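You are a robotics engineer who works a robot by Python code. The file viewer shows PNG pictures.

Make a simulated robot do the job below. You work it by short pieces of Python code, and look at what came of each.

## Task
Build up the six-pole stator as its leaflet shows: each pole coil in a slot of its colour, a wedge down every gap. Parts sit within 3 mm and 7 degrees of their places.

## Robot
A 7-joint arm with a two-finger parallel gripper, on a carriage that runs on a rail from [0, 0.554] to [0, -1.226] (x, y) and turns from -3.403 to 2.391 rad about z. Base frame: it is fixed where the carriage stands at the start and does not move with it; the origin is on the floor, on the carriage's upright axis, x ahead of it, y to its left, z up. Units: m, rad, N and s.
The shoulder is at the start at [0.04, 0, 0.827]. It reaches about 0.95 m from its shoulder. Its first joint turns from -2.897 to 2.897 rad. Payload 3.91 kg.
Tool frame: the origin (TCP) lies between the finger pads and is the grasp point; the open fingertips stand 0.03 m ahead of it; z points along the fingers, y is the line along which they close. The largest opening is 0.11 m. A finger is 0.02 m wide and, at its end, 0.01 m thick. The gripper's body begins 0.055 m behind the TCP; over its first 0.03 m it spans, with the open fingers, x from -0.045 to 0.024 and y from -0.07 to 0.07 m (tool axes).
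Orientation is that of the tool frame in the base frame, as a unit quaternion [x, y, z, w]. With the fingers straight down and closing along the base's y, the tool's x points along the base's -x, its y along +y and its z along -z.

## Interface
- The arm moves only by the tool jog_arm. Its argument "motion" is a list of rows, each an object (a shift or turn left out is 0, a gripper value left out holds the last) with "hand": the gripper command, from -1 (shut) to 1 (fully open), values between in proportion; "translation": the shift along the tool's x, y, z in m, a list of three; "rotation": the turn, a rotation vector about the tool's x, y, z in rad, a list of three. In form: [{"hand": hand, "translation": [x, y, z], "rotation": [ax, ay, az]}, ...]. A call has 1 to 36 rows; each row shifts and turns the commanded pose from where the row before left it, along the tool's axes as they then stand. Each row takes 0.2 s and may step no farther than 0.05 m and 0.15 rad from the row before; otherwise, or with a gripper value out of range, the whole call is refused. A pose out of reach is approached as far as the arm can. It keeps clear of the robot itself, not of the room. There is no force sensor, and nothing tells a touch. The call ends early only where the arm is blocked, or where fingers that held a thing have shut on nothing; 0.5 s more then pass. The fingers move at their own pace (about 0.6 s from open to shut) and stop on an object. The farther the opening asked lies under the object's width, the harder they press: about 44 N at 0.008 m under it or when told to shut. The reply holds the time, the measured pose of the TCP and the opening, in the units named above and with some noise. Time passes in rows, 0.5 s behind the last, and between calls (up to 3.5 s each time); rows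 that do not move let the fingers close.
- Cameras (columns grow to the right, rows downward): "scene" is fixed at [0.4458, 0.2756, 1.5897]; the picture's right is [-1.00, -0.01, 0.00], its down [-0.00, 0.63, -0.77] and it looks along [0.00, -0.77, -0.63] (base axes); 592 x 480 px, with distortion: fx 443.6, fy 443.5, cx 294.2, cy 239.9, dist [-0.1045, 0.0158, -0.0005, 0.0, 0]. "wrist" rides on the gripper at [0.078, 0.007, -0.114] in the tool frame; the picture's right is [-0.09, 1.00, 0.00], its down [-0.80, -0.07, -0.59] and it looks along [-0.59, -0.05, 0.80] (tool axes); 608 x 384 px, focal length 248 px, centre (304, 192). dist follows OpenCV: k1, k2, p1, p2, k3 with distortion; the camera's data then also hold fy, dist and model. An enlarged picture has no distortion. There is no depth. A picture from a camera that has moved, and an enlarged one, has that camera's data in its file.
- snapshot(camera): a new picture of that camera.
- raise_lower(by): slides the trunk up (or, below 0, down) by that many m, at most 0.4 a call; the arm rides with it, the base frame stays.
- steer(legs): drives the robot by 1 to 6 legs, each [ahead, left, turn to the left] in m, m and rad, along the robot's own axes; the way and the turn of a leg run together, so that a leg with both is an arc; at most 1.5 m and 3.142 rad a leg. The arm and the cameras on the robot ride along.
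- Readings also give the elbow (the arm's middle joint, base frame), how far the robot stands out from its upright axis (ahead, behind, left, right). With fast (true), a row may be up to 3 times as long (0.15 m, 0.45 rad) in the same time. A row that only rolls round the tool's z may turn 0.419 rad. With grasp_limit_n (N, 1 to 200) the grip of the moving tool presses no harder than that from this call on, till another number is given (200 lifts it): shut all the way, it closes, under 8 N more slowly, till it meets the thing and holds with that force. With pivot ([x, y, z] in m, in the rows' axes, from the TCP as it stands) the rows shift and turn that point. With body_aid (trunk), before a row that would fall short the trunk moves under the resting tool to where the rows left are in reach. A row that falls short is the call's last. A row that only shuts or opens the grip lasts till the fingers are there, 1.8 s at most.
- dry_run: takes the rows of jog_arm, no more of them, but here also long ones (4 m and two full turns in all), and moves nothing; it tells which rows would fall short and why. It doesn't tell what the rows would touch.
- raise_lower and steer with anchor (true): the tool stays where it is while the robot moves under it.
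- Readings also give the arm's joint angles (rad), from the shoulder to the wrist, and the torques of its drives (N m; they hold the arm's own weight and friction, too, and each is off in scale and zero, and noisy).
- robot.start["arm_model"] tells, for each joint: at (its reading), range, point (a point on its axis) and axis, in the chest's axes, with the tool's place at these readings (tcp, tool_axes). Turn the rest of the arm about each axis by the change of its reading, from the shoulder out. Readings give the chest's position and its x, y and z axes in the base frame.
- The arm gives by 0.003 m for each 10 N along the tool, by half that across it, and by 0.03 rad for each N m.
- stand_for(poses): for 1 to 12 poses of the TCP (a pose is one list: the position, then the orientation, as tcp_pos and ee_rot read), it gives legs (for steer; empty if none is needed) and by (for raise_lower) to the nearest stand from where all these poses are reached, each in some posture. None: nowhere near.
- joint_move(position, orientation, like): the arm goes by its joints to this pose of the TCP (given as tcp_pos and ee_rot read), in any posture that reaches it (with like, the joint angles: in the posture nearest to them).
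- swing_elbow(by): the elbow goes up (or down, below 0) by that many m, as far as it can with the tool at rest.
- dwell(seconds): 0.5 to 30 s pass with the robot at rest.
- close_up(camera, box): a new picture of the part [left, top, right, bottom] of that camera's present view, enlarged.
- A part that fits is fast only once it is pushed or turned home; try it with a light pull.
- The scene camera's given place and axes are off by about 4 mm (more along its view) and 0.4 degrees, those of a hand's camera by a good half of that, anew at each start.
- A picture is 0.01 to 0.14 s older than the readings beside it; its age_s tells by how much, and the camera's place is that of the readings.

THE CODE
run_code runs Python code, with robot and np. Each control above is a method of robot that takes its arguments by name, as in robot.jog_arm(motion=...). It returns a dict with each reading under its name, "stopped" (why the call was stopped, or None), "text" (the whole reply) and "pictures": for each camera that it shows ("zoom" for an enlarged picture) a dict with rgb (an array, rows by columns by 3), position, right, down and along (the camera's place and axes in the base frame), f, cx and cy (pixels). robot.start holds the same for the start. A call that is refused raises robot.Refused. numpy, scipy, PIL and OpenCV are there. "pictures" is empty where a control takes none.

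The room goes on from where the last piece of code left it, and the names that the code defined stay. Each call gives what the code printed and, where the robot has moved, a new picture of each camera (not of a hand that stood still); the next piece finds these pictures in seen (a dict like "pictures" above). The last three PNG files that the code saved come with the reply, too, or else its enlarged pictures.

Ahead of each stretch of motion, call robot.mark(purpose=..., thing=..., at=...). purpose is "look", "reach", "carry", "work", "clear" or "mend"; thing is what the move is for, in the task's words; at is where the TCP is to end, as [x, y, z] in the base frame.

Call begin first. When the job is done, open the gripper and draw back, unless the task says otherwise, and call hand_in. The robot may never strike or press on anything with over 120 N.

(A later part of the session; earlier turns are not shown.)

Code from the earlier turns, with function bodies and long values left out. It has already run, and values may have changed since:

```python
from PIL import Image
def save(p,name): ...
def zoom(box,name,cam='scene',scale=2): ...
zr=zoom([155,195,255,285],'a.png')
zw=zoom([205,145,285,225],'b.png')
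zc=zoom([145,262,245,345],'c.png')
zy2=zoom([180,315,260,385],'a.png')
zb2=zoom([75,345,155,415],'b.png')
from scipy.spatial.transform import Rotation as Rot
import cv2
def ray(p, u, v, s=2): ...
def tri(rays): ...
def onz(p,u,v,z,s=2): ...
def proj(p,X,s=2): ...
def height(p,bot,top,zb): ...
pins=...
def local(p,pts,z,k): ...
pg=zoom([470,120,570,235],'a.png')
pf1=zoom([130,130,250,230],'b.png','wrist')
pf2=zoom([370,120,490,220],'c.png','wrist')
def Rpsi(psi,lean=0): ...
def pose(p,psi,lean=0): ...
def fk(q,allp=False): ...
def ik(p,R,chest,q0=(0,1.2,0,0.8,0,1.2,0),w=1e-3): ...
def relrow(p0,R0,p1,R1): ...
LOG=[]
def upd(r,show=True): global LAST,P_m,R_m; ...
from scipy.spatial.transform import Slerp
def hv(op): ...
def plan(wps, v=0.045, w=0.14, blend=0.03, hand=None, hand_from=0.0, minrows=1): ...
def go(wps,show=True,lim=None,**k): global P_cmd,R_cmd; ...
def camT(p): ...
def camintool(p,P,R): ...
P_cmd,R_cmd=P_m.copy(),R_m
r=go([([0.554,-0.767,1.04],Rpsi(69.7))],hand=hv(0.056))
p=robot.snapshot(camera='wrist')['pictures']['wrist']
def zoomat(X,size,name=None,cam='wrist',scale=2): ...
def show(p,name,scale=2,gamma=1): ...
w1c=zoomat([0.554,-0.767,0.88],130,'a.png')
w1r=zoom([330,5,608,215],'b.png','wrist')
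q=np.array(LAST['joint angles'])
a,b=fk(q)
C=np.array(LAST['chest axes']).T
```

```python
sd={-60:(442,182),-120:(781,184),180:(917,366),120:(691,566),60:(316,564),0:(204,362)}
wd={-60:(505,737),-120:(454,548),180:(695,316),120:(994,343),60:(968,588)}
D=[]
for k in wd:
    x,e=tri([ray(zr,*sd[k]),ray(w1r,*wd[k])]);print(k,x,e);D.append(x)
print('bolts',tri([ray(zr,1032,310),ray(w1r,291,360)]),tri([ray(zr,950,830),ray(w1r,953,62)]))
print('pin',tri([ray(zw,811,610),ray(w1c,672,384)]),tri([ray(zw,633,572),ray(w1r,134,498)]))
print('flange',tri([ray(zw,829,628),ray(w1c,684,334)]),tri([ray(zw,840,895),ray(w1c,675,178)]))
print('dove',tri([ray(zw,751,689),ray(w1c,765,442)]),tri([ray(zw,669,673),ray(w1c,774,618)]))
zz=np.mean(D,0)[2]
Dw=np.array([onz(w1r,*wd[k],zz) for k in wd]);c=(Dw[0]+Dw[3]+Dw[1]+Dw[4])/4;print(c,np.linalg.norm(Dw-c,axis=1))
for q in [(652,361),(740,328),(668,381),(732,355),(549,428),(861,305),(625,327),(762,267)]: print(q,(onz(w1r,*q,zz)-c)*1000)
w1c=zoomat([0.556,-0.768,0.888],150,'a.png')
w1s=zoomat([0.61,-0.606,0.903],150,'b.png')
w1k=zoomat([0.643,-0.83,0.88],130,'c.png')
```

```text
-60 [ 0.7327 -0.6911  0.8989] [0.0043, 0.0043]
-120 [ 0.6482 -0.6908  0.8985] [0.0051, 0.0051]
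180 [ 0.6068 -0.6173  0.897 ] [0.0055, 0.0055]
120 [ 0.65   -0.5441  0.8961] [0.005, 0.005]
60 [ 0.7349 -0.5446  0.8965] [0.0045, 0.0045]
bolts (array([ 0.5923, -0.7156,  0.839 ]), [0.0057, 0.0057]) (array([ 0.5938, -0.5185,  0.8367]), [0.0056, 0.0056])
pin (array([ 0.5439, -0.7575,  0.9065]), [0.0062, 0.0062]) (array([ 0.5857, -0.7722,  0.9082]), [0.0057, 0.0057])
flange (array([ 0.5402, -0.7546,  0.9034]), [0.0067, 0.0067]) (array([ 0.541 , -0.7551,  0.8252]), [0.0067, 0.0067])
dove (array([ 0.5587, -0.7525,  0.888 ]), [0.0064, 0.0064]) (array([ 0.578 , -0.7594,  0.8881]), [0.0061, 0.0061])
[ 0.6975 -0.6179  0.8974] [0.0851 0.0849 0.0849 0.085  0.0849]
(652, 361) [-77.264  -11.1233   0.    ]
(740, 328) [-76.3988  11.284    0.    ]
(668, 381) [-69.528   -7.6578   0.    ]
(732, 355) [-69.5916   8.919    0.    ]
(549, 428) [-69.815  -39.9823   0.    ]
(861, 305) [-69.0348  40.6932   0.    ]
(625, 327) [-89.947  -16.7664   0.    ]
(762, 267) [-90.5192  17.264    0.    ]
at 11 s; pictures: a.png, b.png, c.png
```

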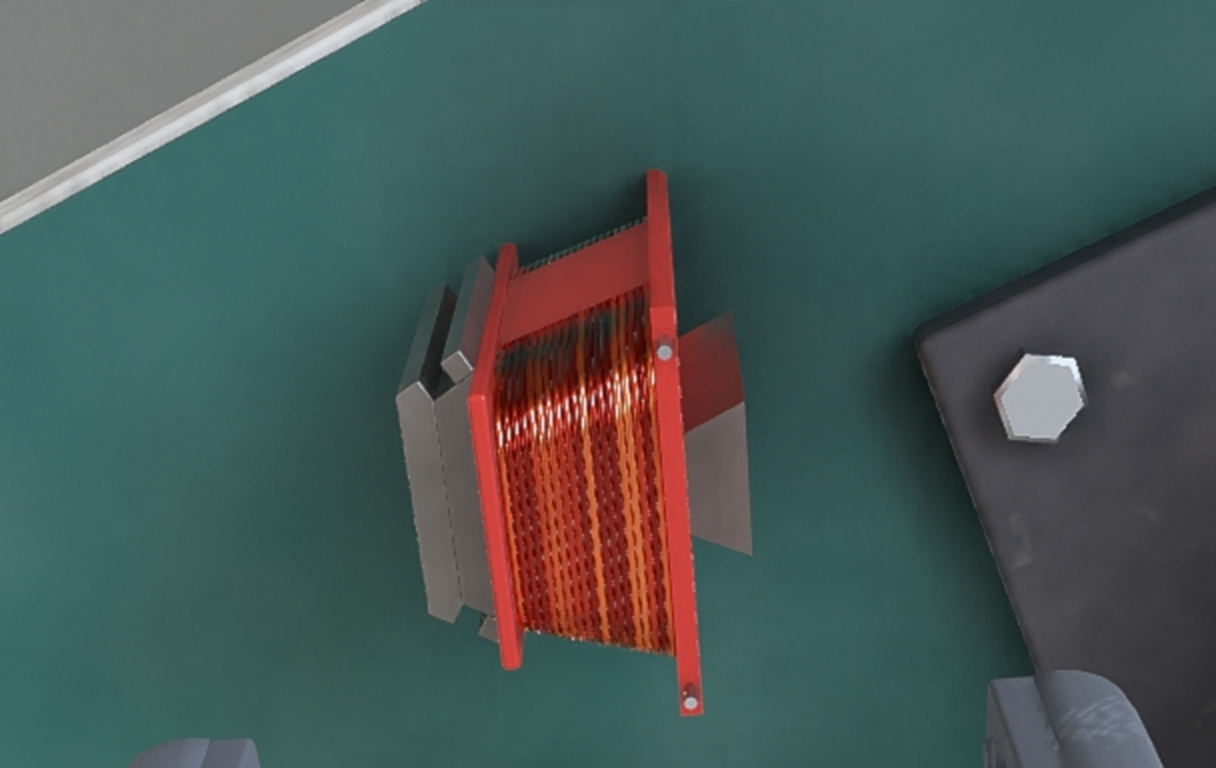

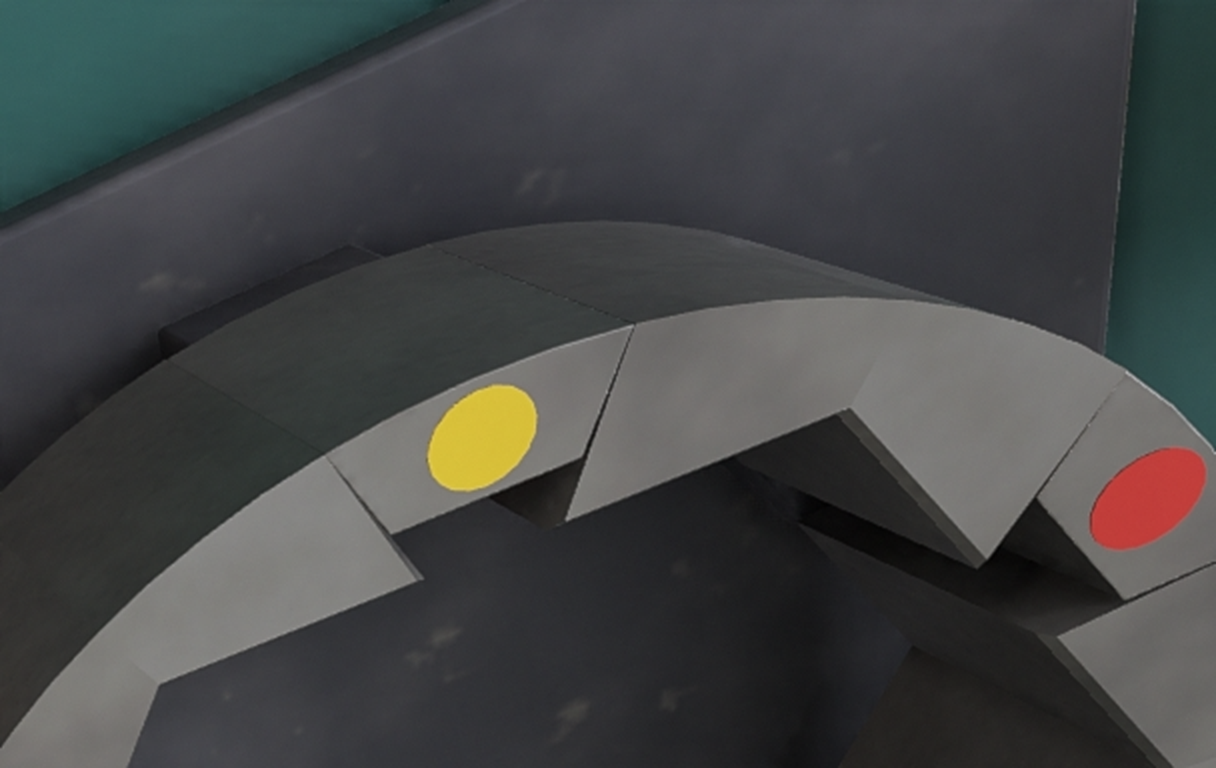

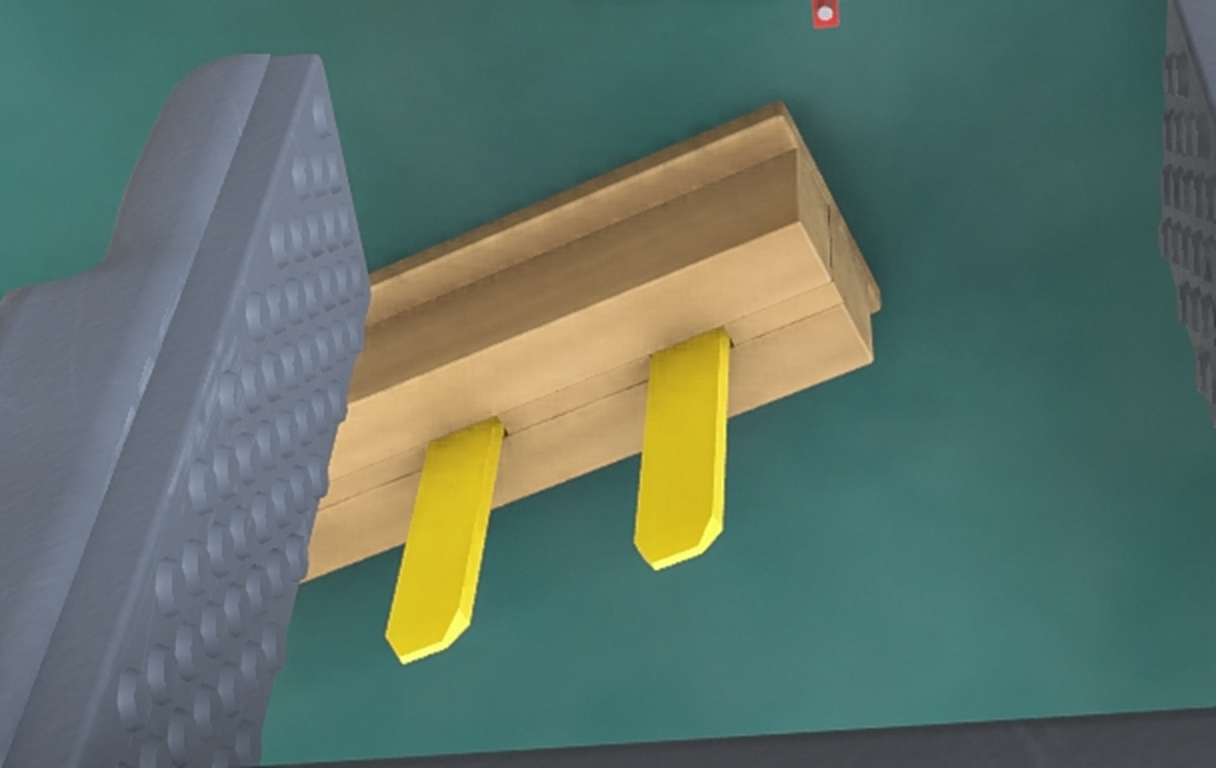

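```python
from scipy.spatial import ConvexHull
from scipy.ndimage import map_coordinates, gaussian_filter
PAR={};PRI={}
def setp(n,v,s):
    v=np.atleast_1d(np.array(v,float));PAR[n]=v.copy();PRI[n]=(v.copy(),np.broadcast_to(np.array(s,float),v.shape).copy())
dg=np.pi/180
def rv(v): return cv2.Rodrigues(np.array(v,float))[0]
def Rz(a): c,s=np.cos(a),np.sin(a);return np.array([[c,-s,0],[s,c,0],[0,0,1.]])
# all in mm / degrees
CT=np.array([78.,7.,-114.]);CR=Rot.from_matrix(np.array([[-0.0875,-0.8008,-0.5925],[0.9962,-0.0703,-0.052],[0,-0.5947,0.8039]])).as_matrix()
def tool_of(p):
    o,M=camT(p);U,_,Vt=np.linalg.svd(M);M=U@Vt;R=M@CR.T;return o*1000-R@CT,R
setp('sc',np.zeros(6),[6,6,9,.5,.5,.5]);setp('wc',np.zeros(6),[2.5,2.5,3.5,.25,.25,.25])
CD=dict(hf=14,hc=48,tf=2.5,wo=26.5,wi=18,D=26,dd=8,wn=7,we=10.2,Ds=36.7,ws=15,g1=3.4,g2=7.0,g3=9.8,gd=3.0,ch=4,cw=1.5)
setp('cd',list(CD.values()),1.0)
RD=dict(ap=69.5,ab=77.5,sn=7.6,sb=11,Ro=92,hr=48,rd=85,rs=5.25,ce=0.8,dz=0.3)
setp('rd',list(RD.values()),[1,1,1,1,2,2,2,1,.5,.3])
def prism(poly,z0,z1): return np.array([[x,y,z] for z in (z0,z1) for x,y in poly])
def coil_model(P):
    hf,hc,tf,wo,wi,D,dd,wn,we,Ds,ws,g1,g2,g3,gd,ch,cw=P['cd'];E=[];S=[];zb=-hc-hf
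    def loop(poly,z,closed=True):
        for i in range(len(poly)-(0 if closed else 1)): E.append([[*poly[i],z],[*poly[(i+1)%len(poly)],z]])
    def vert(poly,z0,z1):
        for q in poly:E.append([[*q,z0],[*q,z1]])
    a=[(0,-wo),(0,wo),(-tf,wo),(-tf,-wo)];loop(a,hf);vert(a,hf,zb+4);S.append(prism(a,zb,hf))
    a=[(-D+tf,-wi),(-D+tf,wi),(-D,wi),(-D,-wi)];loop(a,hf);loop(a,zb);vert(a,hf,zb);S.append(prism(a,zb,hf))
    a=[(0,-wn),(dd,-we),(dd,we),(0,wn)];loop(a,0);vert(a,0,-hc+ch);S.append(prism(a,-hc+ch,0))
    E.append([[dd-cw,-we+2*cw,-hc],[dd-cw,we-2*cw,-hc]])
    u=np.array([.866,.5]);n=np.array([.5,-.866]);o=np.array([-Ds,ws])
    h=[o,o+g1*u,o+g1*u+gd*n,o+g2*u+gd*n,o+g2*u,o+g3*u];m=[q*[1,-1] for q in h]
    loop(m[::-1]+h,0,False);vert([h[0],h[1],h[4],h[5],m[0],m[1],m[4],m[5]],-2,-hc);E.append([[*h[0],-hc],[*m[0],-hc]])
    S.append(prism(h[:3]+m[:3],-hc,0));S.append(prism([h[2],h[3],m[2],m[3],(-D,17),(-D,-17)],-hc,0))
    S.append(prism(h[3:]+[(-D,17)],-hc,0));S.append(prism(m[3:]+[(-D,-17)],-hc,0))
    S.append(prism([(-tf,-wo+2),(-tf,wo-2),(-D+tf,wi-2),(-D+tf,-wi+2)],zb+2,hf-2))
    return np.array(E,float),S
def ring_model(P):
    ap,ab,sn,sb,Ro,hr,rd,rs,ce,dz=P['rd'];E=[];S=[]
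    a=np.linspace(0,2*np.pi,13);c=np.stack([rd+rs*np.cos(a),rs*np.sin(a),a*0+dz],1);E+=[[c[i],c[i+1]] for i in range(12)]
    a=np.linspace(-30,30,13)*dg
    for z in (0,-hr):
        c=np.stack([Ro*np.cos(a),Ro*np.sin(a),a*0+z],1);E+=[[c[i],c[i+1]] for i in range(12)]
    E.append([[ab,-sb,0],[ab,sb,0]])
    for s in (1,-1):
        E.append([[ap+ce,s*(sn+2),0],[ap+ce,s*ap*.56,0]]);E.append([[ap,s*sn,-4],[ap,s*sn,-hr]])
        S.append(prism([(ap+ce,s*(sn+ce)),(ap+ce,s*(ap+ce)*.577),(Ro*.866,s*Ro*.5),(Ro*.94,s*Ro*.342),(Ro*.983,s*Ro*.183)],-hr,0))
    S.append(prism([(ab,-sb),(ab,sb),(Ro*.983,Ro*.183),(Ro,0),(Ro*.983,-Ro*.183)],-hr,0))
    E=np.array(E,float)
    return np.concatenate([E@Rz(k*60*dg).T for k in range(6)]),[s@Rz(k*60*dg).T for k in range(6) for s in S]
MODELS={'coil':(coil_model,['cd']),'ring':(ring_model,['rd'])}
STOPS={};VIEWS={};OBJ={};BLK={}
STS=[.3,.3,.3,.05,.05,.05]
def newstop(name,p=None):
    if p is None:p=robot.snapshot(camera='wrist')['pictures']['wrist']
    STOPS[name]=tool_of(p);setp('st_'+name,np.zeros(6),STS);return STOPS[name]
def toolpose(P,st):
    t,R=STOPS[st];d=P['st_'+st];return t+d[:3],rv(d[3:]*dg)@R
def addview(name,p,st=None): VIEWS[name]=dict(p=p,st=st,im=np.stack([gaussian_filter(255*(p['rgb'][...,c]/255.)**0.7,0.6) for c in range(3)]))
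def campose(P,vn):
    V=VIEWS[vn]
    if V['st'] is None:
        o,M=camT(V['p']);o=o*1000;d=P['sc']
    else:
        t,R=toolpose(P,V['st']);o=t+R@CT;M=R@CR;d=P['wc']
    return o+M@d[:3],M@rv(d[3:]*dg)
def vdeps(vn): st=VIEWS[vn]['st'];return ['sc'] if st is None else ['wc','st_'+st]
def vproj(P,vn,X):
    o,M=campose(P,vn);Y=(X-o)@M;p=VIEWS[vn]['p'];return Y[...,:2]/Y[...,2:]*p['f']+[p['cx']-PXO,p['cy']-PXO]
PXO=0.5
def vray(vn,u,v,s=2):
    o,M=campose(PAR,vn);p=VIEWS[vn]['p'];d=M@np.array([((u+.5)/s-.5-p['cx']+PXO)/p['f'],((v+.5)/s-.5-p['cy']+PXO)/p['f'],1]);return o,d/np.linalg.norm(d)
def vonz(vn,u,v,z,s=2): o,d=vray(vn,u,v,s);return o+d*(z-o[2])/d[2]
FLIP=np.array([[0,1,0],[1,0,0],[0,0,-1.]])  # part frame (r,t,up) in the tool frame
def objpose(P,on,st=None):
    O=OBJ[on];v=P.get(on)
    if O['mode']=='table': return np.array([v[0],v[1],P['zt'][0]+P['cd'][0]+P['cd'][1]]),Rz(v[2]*dg)
    if O['mode']=='free': return v[:3],rv([v[3]*dg,v[4]*dg,0])@Rz(v[5]*dg)
    t,R=toolpose(P,st);return t+R@v[:3],R@rv(v[3:]*dg)@FLIP
def odeps(on,st):
    O=OBJ[on];return [on]+MODELS[O['model']][1]+(['zt'] if O['mode']=='table' else [])+(['st_'+st] if O['mode']=='held' else [])
def addobj(on,model,mode,v,s): OBJ[on]=dict(model=model,mode=mode);setp(on,v,s)
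def addpts(key,vn,on,fn,uv,st=None,sig=1.0,s=2,extra=[]):
    uv=(np.array(uv,float)+.5)/s-.5
    def f(P):
        t,R=objpose(P,on,st);return ((vproj(P,vn,np.array(fn(P),float)@R.T+t)-uv)/sig).ravel()
    BLK[key]=(f,list(dict.fromkeys(vdeps(vn)+odeps(on,st)+extra)))
def solids(on,st):
    t,R=objpose(PAR,on,st);return [ConvexHull(s@R.T+t).equations for s in MODELS[OBJ[on]['model']][0](PAR)[1]]
def handsolids(st,op):
    t,R=toolpose(PAR,st);S=[prism([(-45,-72),(25,-72),(25,72),(-45,72)],-100,-54),prism([(-40,-45),(35,-45),(35,45),(-40,45)],-250,-100)]
    for s in (1,-1):
        S.append(prism([(-11,s*op/2),(11,s*op/2),(11,s*(op/2+11)),(-11,s*(op/2+11))],-55,31))
        S.append(prism([(-11,s*op/2),(11,s*op/2),(11,s*(op/2+17)),(-11,s*(op/2+17))],-55,9))
    return [ConvexHull(s@R.T+t).equations for s in S]
def visible(X,o,EQ,m=0.12):
    vis=np.ones(len(X),bool);d=o-X
    for e in EQ:
        a=X@e[:,:3].T+e[:,3]+m;b=d@e[:,:3].T
        with np.errstate(divide='ignore',invalid='ignore'): t=-a/b
        lo=np.max(np.where(b<0,t,0),1);hi=np.min(np.where(b>0,t,1),1);vis&=~(np.maximum(lo,0)<hi)
    return vis
OPEN={}
def samples(vn,on,st=None,occ=(),step=5):
    st=st or VIEWS[vn]['st']
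    E,_=MODELS[OBJ[on]['model']][0](PAR);t,R=objpose(PAR,on,st);Ew=E@R.T+t;U=vproj(PAR,vn,Ew)
    L=np.linalg.norm(U[:,1]-U[:,0],axis=1);idx=[];fr=[]
    for i,l in enumerate(L):
        if l<3: continue
        n=int(np.clip(l/step,1,40));idx+=[i]*n;fr+=list((np.arange(n)+1)/(n+1))
    idx=np.array(idx);fr=np.array(fr)[:,None];X=Ew[idx,0]*(1-fr)+Ew[idx,1]*fr;u=vproj(PAR,vn,X)
    EQ=solids(on,st)
    for o in occ:
        if o!=on:EQ+=solids(o,st)
    o,M=campose(PAR,vn);Hh,W=VIEWS[vn]['im'].shape[1:]
    ok=visible(X,o,EQ)&(u[:,0]>4)&(u[:,0]<W-5)&(u[:,1]>4)&(u[:,1]<Hh-5)&((X-o)@M[:,2]>10)
    if st in OPEN: ok&=visible(X,o,handsolids(st,OPEN[st]),0)
    T=(U[idx,1]-U[idx,0])/L[idx,None]
    return idx[ok],fr[ok],u[ok],T[ok]
MATCH={}
def match(vn,on,st=None,occ=(),rng=4,sig=1.0,thr=4):
    st=st or VIEWS[vn]['st']
    idx,fr,u,T=samples(vn,on,st,occ)
    if len(idx)<3: BLK.pop((vn,on),None);return 0
    N=T[:,::-1]*[1,-1];k=np.arange(-rng-1,rng+1.01,0.25);im=VIEWS[vn]['im']
    Q=u[:,None,None]+N[:,None,None]*k[None,:,None,None]+T[:,None,None]*np.array([-1.5,-.5,.5,1.5])[None,None,:,None]
    prof=np.stack([map_coordinates(im[c],[Q[...,1],Q[...,0]],order=1,mode='nearest').mean(2) for c in range(3)],-1)
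    g=np.linalg.norm(prof[:,4:]-prof[:,:-4],axis=-1);kk=k[2:-2]
    pk=(g[:,1:-1]>=g[:,2:])&(g[:,1:-1]>g[:,:-2])&(g[:,1:-1]>thr)
    sc=np.where(pk,np.sqrt(g[:,1:-1])*np.exp(-(kk[1:-1]/(0.8*rng))**2),0);j=sc.argmax(1)+1;ok=sc.max(1)>0;a=np.arange(len(j))
    off=kk[j]+0.125*(g[a,j-1]-g[a,j+1])/np.minimum(g[a,j-1]-2*g[a,j]+g[a,j+1],-1e-6)
    tg=(u+N*off[:,None])[ok];idx,fr,N=idx[ok],fr[ok],N[ok];mf=MODELS[OBJ[on]['model']][0];md=MODELS[OBJ[on]['model']][1][0]
    def f(P):
        E=cachedE(mf,md,P);t,R=objpose(P,on,st);X=(E[idx,0]*(1-fr)+E[idx,1]*fr)@R.T+t
        return ((vproj(P,vn,X)-tg)*N).sum(1)/sig
    BLK[(vn,on)]=(f,list(dict.fromkeys(vdeps(vn)+odeps(on,st))));MATCH[(vn,on)]=(st,tuple(occ));return len(idx)
_C={}
def cachedE(mf,md,P):
    k=(mf,P[md].tobytes())
    if k not in _C:
        if len(_C)>300:_C.clear()
        _C[k]=mf(P)[0]
    return _C[k]
SD={}
def solve(free=None,it=4,c=0.7):
    blks={k:b for k,b in BLK.items() if free is None or any(d in free for d in b[1])}
    names=[n for n in PAR if (free is None or n in free)];ofs={};n=0
    for a in names: ofs[a]=n;n+=len(PAR[a])
    for _ in range(it):
        A=np.zeros((n,n));b=np.zeros(n)
        for a in names:
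            m,s=PRI[a];i=np.arange(ofs[a],ofs[a]+len(m));A[i,i]+=1/s**2;b[i]+=(m-PAR[a])/s**2
        for k,(f,deps) in blks.items():
            r=f(PAR);J=[];I=[]
            for a in deps:
                if a not in ofs: continue
                for j in range(len(PAR[a])):
                    x=PAR[a][j];PAR[a][j]=x+1e-3;J.append((f(PAR)-r)/1e-3);PAR[a][j]=x;I.append(ofs[a]+j)
            J=np.array(J).T;w=1/(1+(r/c)**2) if isinstance(k,tuple) else 1/np.maximum(1,np.abs(r)/3)
            A[np.ix_(I,I)]+=J.T@(J*w[:,None]);b[I]-=J.T@(w*r)
        d=np.linalg.solve(A,b)
        for a in names: PAR[a]=PAR[a]+d[ofs[a]:ofs[a]+len(PAR[a])]
    sd=np.sqrt(np.diag(np.linalg.inv(A)))
    for a in names: SD[a]=sd[ofs[a]:ofs[a]+len(PAR[a])]
def overlay(vn,ons,name,st=None,scale=2,gamma=0.8,occ=()):
    p=VIEWS[vn]['p'];im=cv2.resize((255*(p['rgb']/255.)**gamma).astype(np.uint8),None,fx=scale,fy=scale,interpolation=cv2.INTER_CUBIC)
    for on,col in zip(ons,[(0,255,255),(255,0,255),(0,255,0),(255,255,255)]*4):
        for q in samples(vn,on,st,list(ons)+list(occ),step=4)[2]:
            cv2.circle(im,tuple(int(x) for x in np.round(((q+.5)*scale-.5)*16)),14,col,-1,cv2.LINE_AA,4)
    if name: Image.fromarray(im).save(name)
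    return im
def rep(*ns):
    for n in ns: print(n,np.round(PAR[n],2),'+-',np.round(SD.get(n,0),2))
def resid(keys=None):
    for k in (keys or BLK):
        if k in BLK: r=BLK[k][0](PAR);print(k,len(r),'med %.2f'%np.median(np.abs(r)),end='; ')
    print()
newstop('s0',robot.start['pictures']['wrist']);OPEN['s0']=110.4
print(newstop('s1',w1c));OPEN['s1']=55.9
for n,p in dict(zr=zr,zw=zw,zc=zc,zy2=zy2,zb2=zb2,pg=pg).items(): addview(n,p)
for n,p in dict(w1c=w1c,w1r=w1r,w1s=w1s,w1k=w1k).items(): addview(n,p,'s1')
addview('pf1',pf1,'s0');addview('pf2',pf2,'s0')
setp('zt',[828],15)
addobj('ring','ring','free',[695,-617,898,0,0,0],[30,30,30,.1,.1,3])
for k,a in dict(r1=147,r2=69.7,y1=49,y2=0,b1=200.7,b2=210.9).items():
    p,u,v=pins[k];c=(onz(p,*u,0.906)+onz(p,*v,0.906))*500;addobj(k,'coil','table',[c[0],c[1],a],[30,30,10])
setp('pin',[-1.25,22.6,5],[.3,1,1])
def pinfn(s): return lambda P:[[P['pin'][0],s*P['pin'][1],P['cd'][0]+P['pin'][2]],[P['pin'][0],-s*P['pin'][1],P['cd'][0]+P['pin'][2]]]
SV=dict(r1='zc',r2='zw',y1='zc',y2='zy2',b1='zc',b2='zb2')
for k in pins:
    p,u,v=pins[k];d=onz(p,*u,.9)-onz(p,*v,.9);s=np.sign(d@Rz(PAR[k][2]*dg)[:,1]);addpts('pin'+k,SV[k],k,pinfn(s),[u,v],extra=['pin'])
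addpts('pinw','w1c','r2',pinfn(1),[(664,352),(690,703)],extra=['pin'])
def dotfn(ks): return lambda P:[[P['rd'][6]*np.cos(k*dg),P['rd'][6]*np.sin(k*dg),0.3] for k in ks]
addpts('d1','zr','ring',dotfn(list(sd)),list(sd.values()));addpts('d2','w1r','ring',dotfn(list(wd)),list(wd.values()))
solve(it=8);rep('sc','wc','ring','zt','r2','pin');resid()
overlay('w1c',['r2'],'a.png');overlay('w1r',['ring'],'b.png');overlay('zc',['r1','y1','b1','y2'],'c.png')
```

```text
(array([ 556.5718, -765.8601, 1038.7709]), array([[-0.9376,  0.3476, -0.002 ],
       [ 0.3476,  0.9376, -0.0034],
       [ 0.0007, -0.0038, -1.    ]]))
sc [-3.7  -1.3   1.81 -0.03 -0.37 -0.08] +- [4.39 4.32 7.81 0.19 0.21 0.22]
wc [-0.19 -0.85 -1.35  0.07  0.08 -0.01] +- [2.43 2.35 3.19 0.22 0.21 0.2 ]
ring [ 698.07 -615.51  895.58   -0.02   -0.     -0.09] +- [3.2  2.69 3.79 0.09 0.1  0.24]
zt [823.72] +- [4.57]
r2 [ 571.39 -764.16   69.74] +- [2.88 2.81 0.47]
pin [-1.25 22.87  4.98] +- [0.3  0.21 1.  ]
pinr1 4 med 0.16; pinr2 4 med 0.02; piny1 4 med 0.05; piny2 4 med 0.10; pinb1 4 med 0.09; pinb2 4 med 0.09; pinw 4 med 0.01; d1 12 med 0.09; d2 10 med 0.10;
at 11 s; pictures: a.png, b.png, c.png
```

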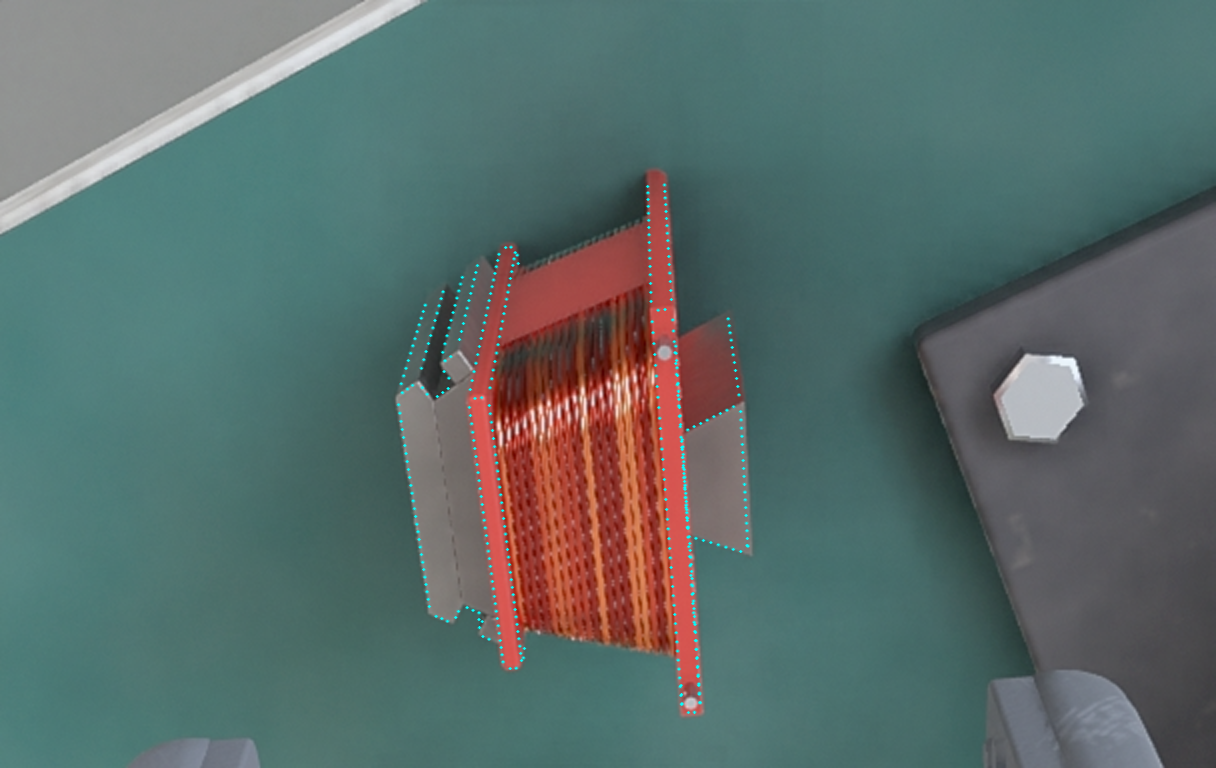

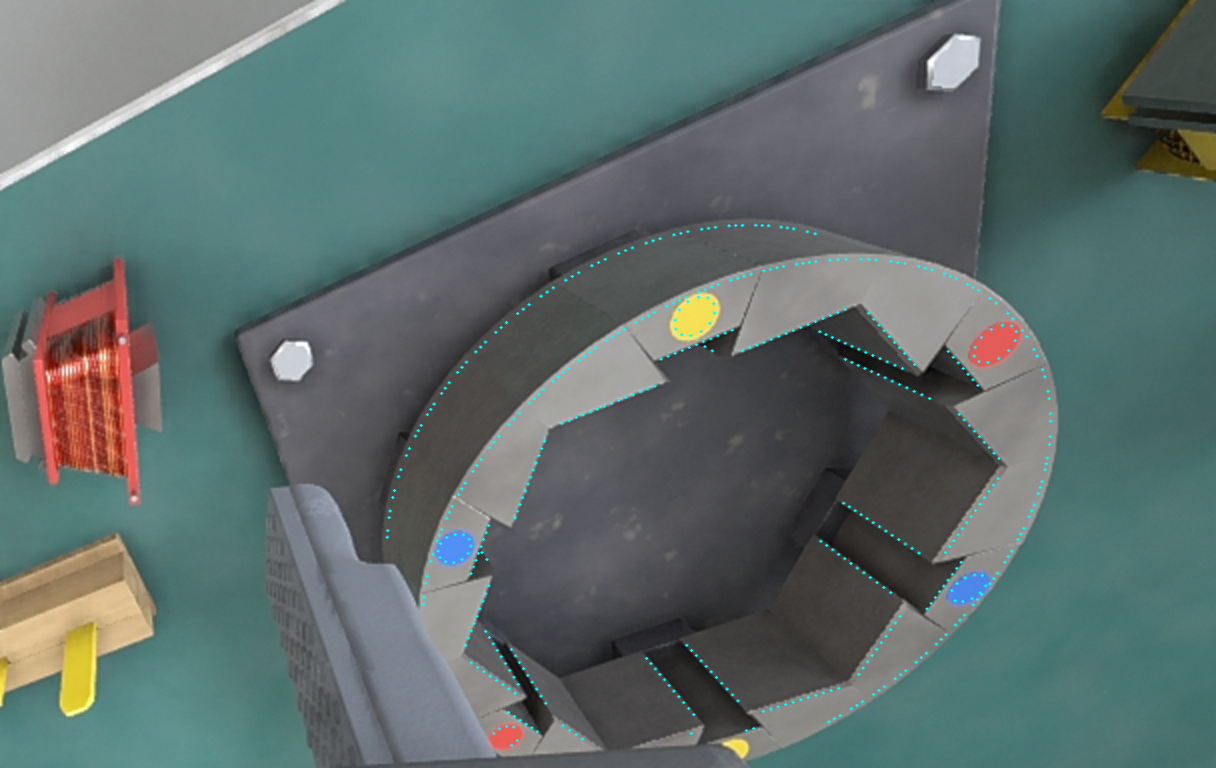

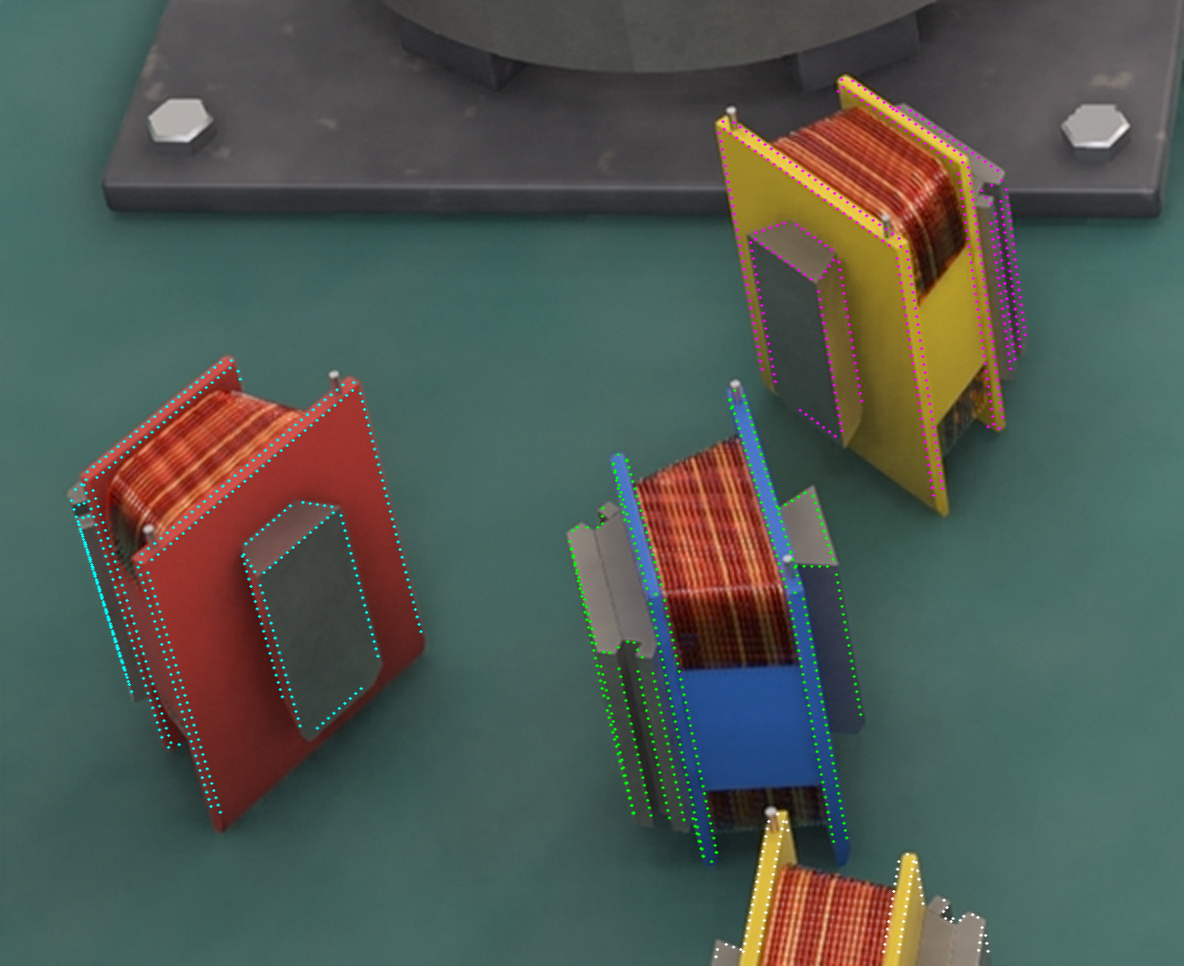

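```python
setp('fd',[10,30,0.2,3],[.5,.2,.4,1])
def fing_model(op):
    def f(P):
        fw,ft,yo,pt=P['fd'];E=[];S=[]
        for s in (1,-1):
            y=s*(op/2+yo)
            E+=[[[fw,y,-25],[fw,y,ft-2]],[[fw-2,y,ft],[-fw+2,y,ft]],[[fw,y+s*.6,ft],[fw,y+s*(pt-.3),ft]],[[fw,y+s*pt,-25],[fw,y+s*pt,ft-2]],[[-fw,y,-25],[-fw,y,ft-2]]]
            S.append(prism([(-fw,y),(fw,y),(fw,y+s*10),(-fw,y+s*10)],-55,ft))
        S.append(prism([(-45,-72),(25,-72),(25,72),(-45,72)],-100,-54))
        return np.array(E,float)@FLIP,[s@FLIP for s in S]
    return f
def addfing(st):
    n='f_'+st;MODELS[n]=(fing_model(OPEN[st]),['fd']);addobj(n,n,'held',np.zeros(6),[1e-3,.1,1e-3,1e-3,1e-3,1e-3]);return n
def matchf(vn,st,**k):
    op=OPEN.pop(st)
    try: return match(vn,'f_'+st,st,**k)
    finally: OPEN[st]=op
addfing('s0');addfing('s1')
addview('w1f',zoom([200,110,400,215],'a.png','wrist'),'s1')
addview('z1f',zoomat([.5566,-.766,1.02],95,None,'scene'))
def fpts(op,L): return lambda P:np.array([[sx*P['fd'][0],sy*(op/2+P['fd'][2]),P['fd'][1]] for sx,sy in L])@FLIP
addpts('f1','pf1','f_s0',fpts(110.4,[(1,-1),(-1,-1)]),[(812,145),(877,343)],'s0',sig=3)
addpts('f2','pf2','f_s0',fpts(110.4,[(1,1),(-1,1)]),[(323,115),(294,325)],'s0',sig=3)
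addpts('f3','pg','f_s0',fpts(110.4,[(1,-1),(-1,-1)]),[(392,583),(307,583)],'s0',sig=2)
solve(it=5);rep('sc','wc','ring','zt','r2','fd');resid()
COILS=list(pins)
for rng in (5,3,2):
    for k in COILS: match(SV[k],k,occ=COILS,rng=rng)
    match('w1c','r2',rng=rng)
    for v in ('zr','w1r','w1s'): match(v,'ring',rng=rng)
    for v,s in (('pf1','s0'),('pf2','s0'),('pg','s0'),('w1f','s1'),('z1f','s1')): matchf(v,s,rng=rng+1,sig=3)
    solve(it=3)
rep('sc','wc','ring','zt',*COILS,'fd','st_s0','st_s1');resid()
print(dict(zip(CD,np.round(PAR['cd'],2).tolist())));print(dict(zip(RD,np.round(PAR['rd'],2).tolist())))
op=OPEN.pop('s1');overlay('w1f',['f_s1'],'a.png');overlay('z1f',['f_s1'],'b.png',st='s1');OPEN['s1']=op
overlay('w1c',['r2'],'c.png');
```

```text
sc [-3.91 -1.68 -3.13 -0.07 -0.44 -0.16] +- [3.97 3.01 2.58 0.17 0.19 0.13]
wc [-0.81  0.92  0.51  0.02  0.12 -0.05] +- [0.66 0.68 1.2  0.21 0.19 0.16]
ring [ 701.18 -616.47  894.02   -0.02    0.     -0.  ] +- [1.27 0.86 1.86 0.09 0.09 0.19]
zt [822.44] +- [3.14]
r2 [ 573.96 -765.93   69.81] +- [0.96 0.74 0.45]
fd [ 9.83 30.    0.37  3.  ] +- [0.23 0.2  0.36 1.  ]
pinr1 4 med 0.13; pinr2 4 med 0.06; piny1 4 med 0.06; piny2 4 med 0.12; pinb1 4 med 0.08; pinb2 4 med 0.11; pinw 4 med 0.07; d1 12 med 0.10; d2 10 med 0.14; f1 4 med 0.11; f2 4 med 0.17; f3 4 med 0.09; 
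sc [-3.87 -3.93 -3.65 -0.19 -0.44 -0.11] +- [1.49 0.81 1.02 0.04 0.07 0.05]
wc [-0.49  1.52 -0.56  0.08  0.05 -0.13] +- [0.2  0.24 0.32 0.07 0.07 0.06]
ring [ 701.23 -616.05  894.51   -0.     -0.04   -0.01] +- [0.47 0.37 0.49 0.05 0.04 0.08]
zt [820.51] +- [0.62]
r1 [ 734.57 -356.12  147.17] +- [0.74 0.44 0.14]
r2 [ 574.06 -765.65   69.78] +- [0.34 0.34 0.1 ]
y1 [ 643.87 -432.63   49.56] +- [0.6  0.38 0.13]
y2 [ 626.04 -251.43    0.14] +- [0.8  0.45 0.1 ]
b1 [ 637.68 -353.54  201.09] +- [0.69 0.42 0.12]
b2 [ 797.02 -187.23  211.17] +- [0.99 0.53 0.1 ]
fd [10.06 30.01  0.92  3.06] +- [0.06 0.2  0.08 0.06]
st_s0 [-0.02  0.02 -0.02  0.    0.   -0.  ] +- [0.29 0.3  0.29 0.05 0.05 0.05]
st_s1 [ 0.   -0.02  0.01  0.02 -0.02  0.  ] +- [0.29 0.3  0.29 0.04 0.05 0.05]
pinr1 4 med 0.37; pinr2 4 med 0.10; piny1 4 med 0.13; piny2 4 med 0.12; pinb1 4 med 0.14; pinb2 4 med 0.09; pinw 4 med 0.41; d1 12 med 0.08; d2 10 med 0.27; f1 4 med 0.29; f2 4 med 0.15; f3 4 med 0.16; ('zc', 'r1') 376 med 0.15; ('zw', 'r2') 290 med 0.20; ('zc', 'y1') 361 med 0.18; ('zy2', 'y2') 425 med 0.20; ('zc', 'b1') 343 med 0.24; ('zb2', 'b2') 441 med 0.19; ('w1c', 'r2') 367 med 0.29; ('zr', 'ring') 568 med 0.14; ('w1r', 'ring') 382 med 0.14; ('w1s', 'ring') 439 med 0.15; ('pf1', 'f_s0') 129 med 0.08; ('pf2', 'f_s0') 125 med 0.10; ('pg', 'f_s0') 52 med 0.05; ('w1f', 'f_s1') 213 med 0.17; ('z1f', 'f_s1') 111 med 0.14; 
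{'hf': 14.04, 'hc': 49.84, 'tf': 2.87, 'wo': 27.09, 'wi': 18.11, 'D': 26.69, 'dd': 8.37, 'wn': 6.9, 'we': 10.63, 'Ds': 37.42, 'ws': 15.12, 'g1': 3.72, 'g2': 7.42, 'g3': 10.5, 'gd': 3.31, 'ch': 4.0, 'cw': 1.18}
{'ap': 69.99, 'ab': 78.4, 'sn': 7.18, 'sb': 11.0, 'Ro': 94.09, 'hr': 49.99, 'rd': 86.19, 'rs': 6.42, 'ce': 0.93, 'dz': 0.2}
at 11 s; pictures: a.png, b.png, c.png
```

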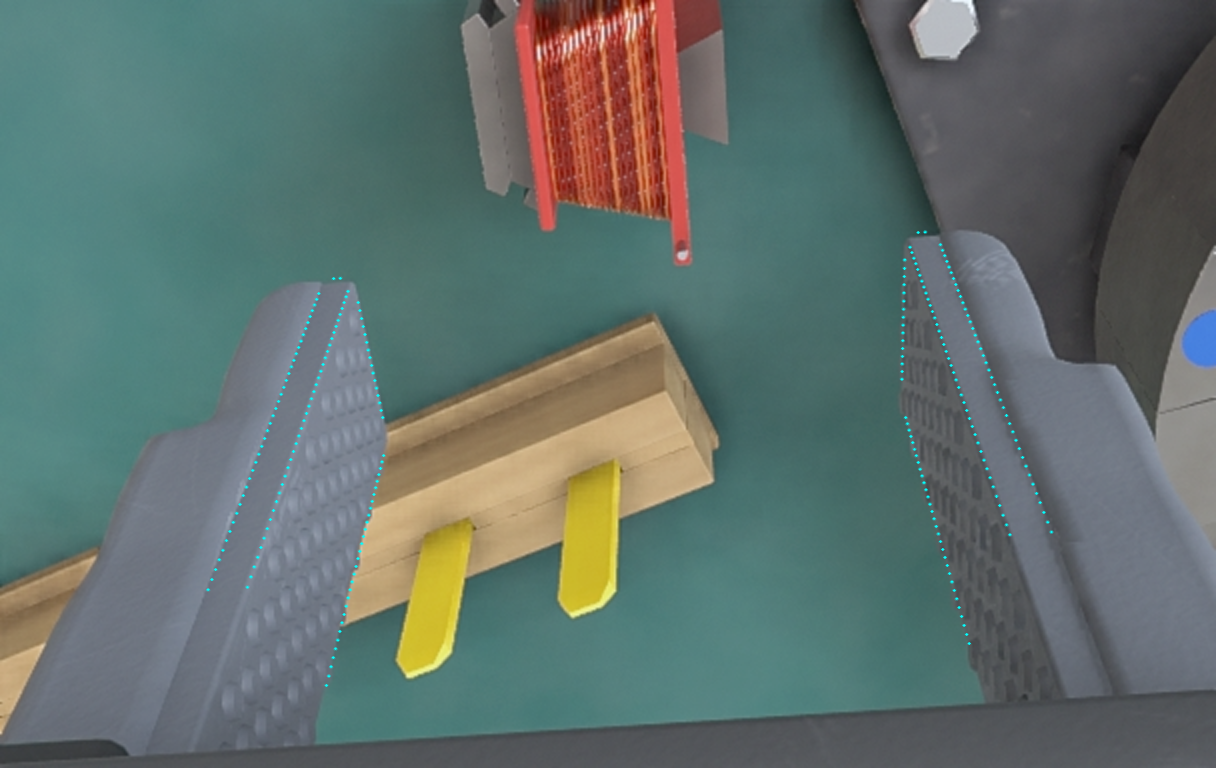

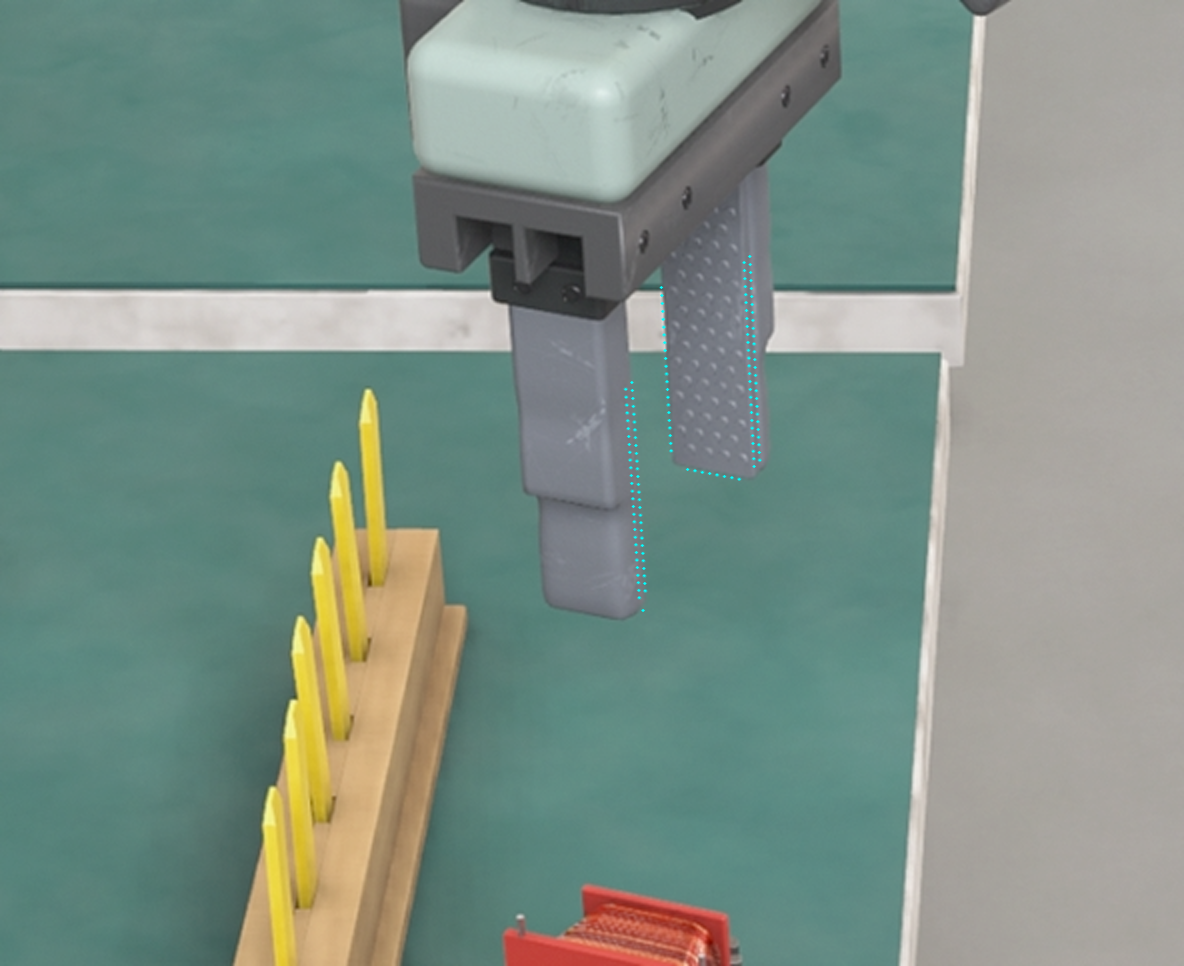

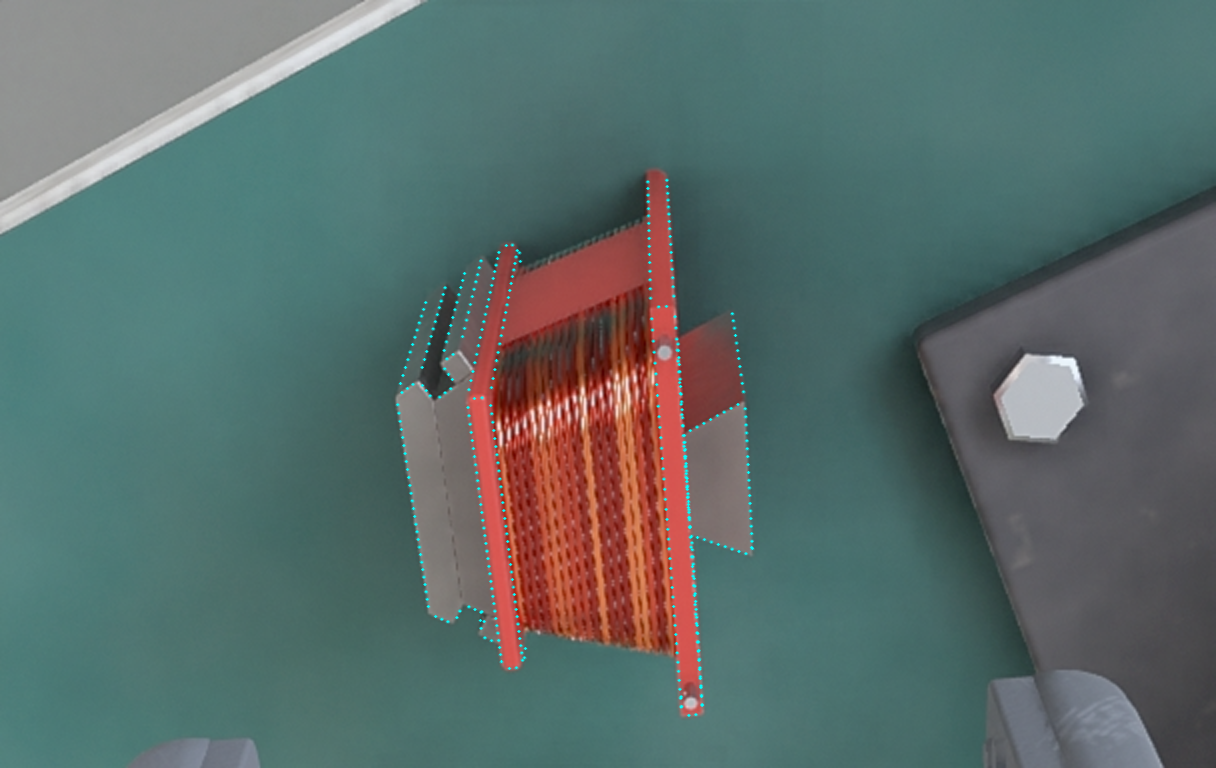

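```python
def sync(show=True):
    global P_cmd,R_cmd
    p=robot.snapshot(camera='wrist')['pictures']['wrist'];t,R=tool_of(p);R=Rot.from_matrix(R)
    if show: print('  cam-tcp',np.round(t,1),'err mm',np.round(t-P_cmd*1000,2),'rot err',np.round(np.degrees((R*R_cmd.inv()).as_rotvec()),2))
    P_cmd,R_cmd=t/1000,R;return p
def grip_pose(k,zc=2.0):
    t,R=objpose(PAR,k);return (t+R@[-PAR['cd'][5]/2,0,30+zc])/1000,Rpsi(PAR[k][2])
sync()
g,Rg=grip_pose('r2',2.5);print(g)
robot.mark(purpose='reach',thing='red pole coil',at=g.tolist())
r=go([(g+[0,0,0.04],Rg),(g,Rg)],hand=hv(0.042),v=0.03)
p=sync();newstop('s2',p);OPEN['s2']=r['opening']*1000;addfing('s2')
t,R=objpose(PAR,'r2');c=(t+R@[-13,0,0])/1000
addview('w2c',zoomat(c,250),'s2');addview('z2',zoomat(c,95,None,'scene'))
overlay('w2c',['r2'],'a.png');op=OPEN.pop('s2');overlay('z2',['r2','f_s2'],'b.png',st='s2');OPEN['s2']=op
```

```text
cam-tcp [ 556.6 -765.9 1038.8] err mm [ 2.57  1.14 -1.23] rot err [-0.19  0.12 -0.04]
[ 0.5694 -0.7782  0.9169]
t 12.7 stop None tcp [ 0.5688 -0.7768  0.9273] psi 69.60 z [ 0.0058 -0.0132 -0.9999] open 0.0416
  q [0.511, 0.826, 0.094, 1.522, -0.11, 0.789, -0.026] tau [1.47, -8.93, -0.26, -0.37, 0.48, -0.55, 0.12] chest [-0.0009, -0.5148, 1.1244]
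  rows 7 err mm [-0.6472  1.376  10.4077] rot err deg [-0.7575 -0.3306 -0.1703]
  cam-tcp [ 568.5 -777.3  927.5] err mm [-0.9   0.84 10.61] rot err [-0.72 -0.46 -0.22]
at 13 s; pictures: scene, wrist, a.png, b.png
```

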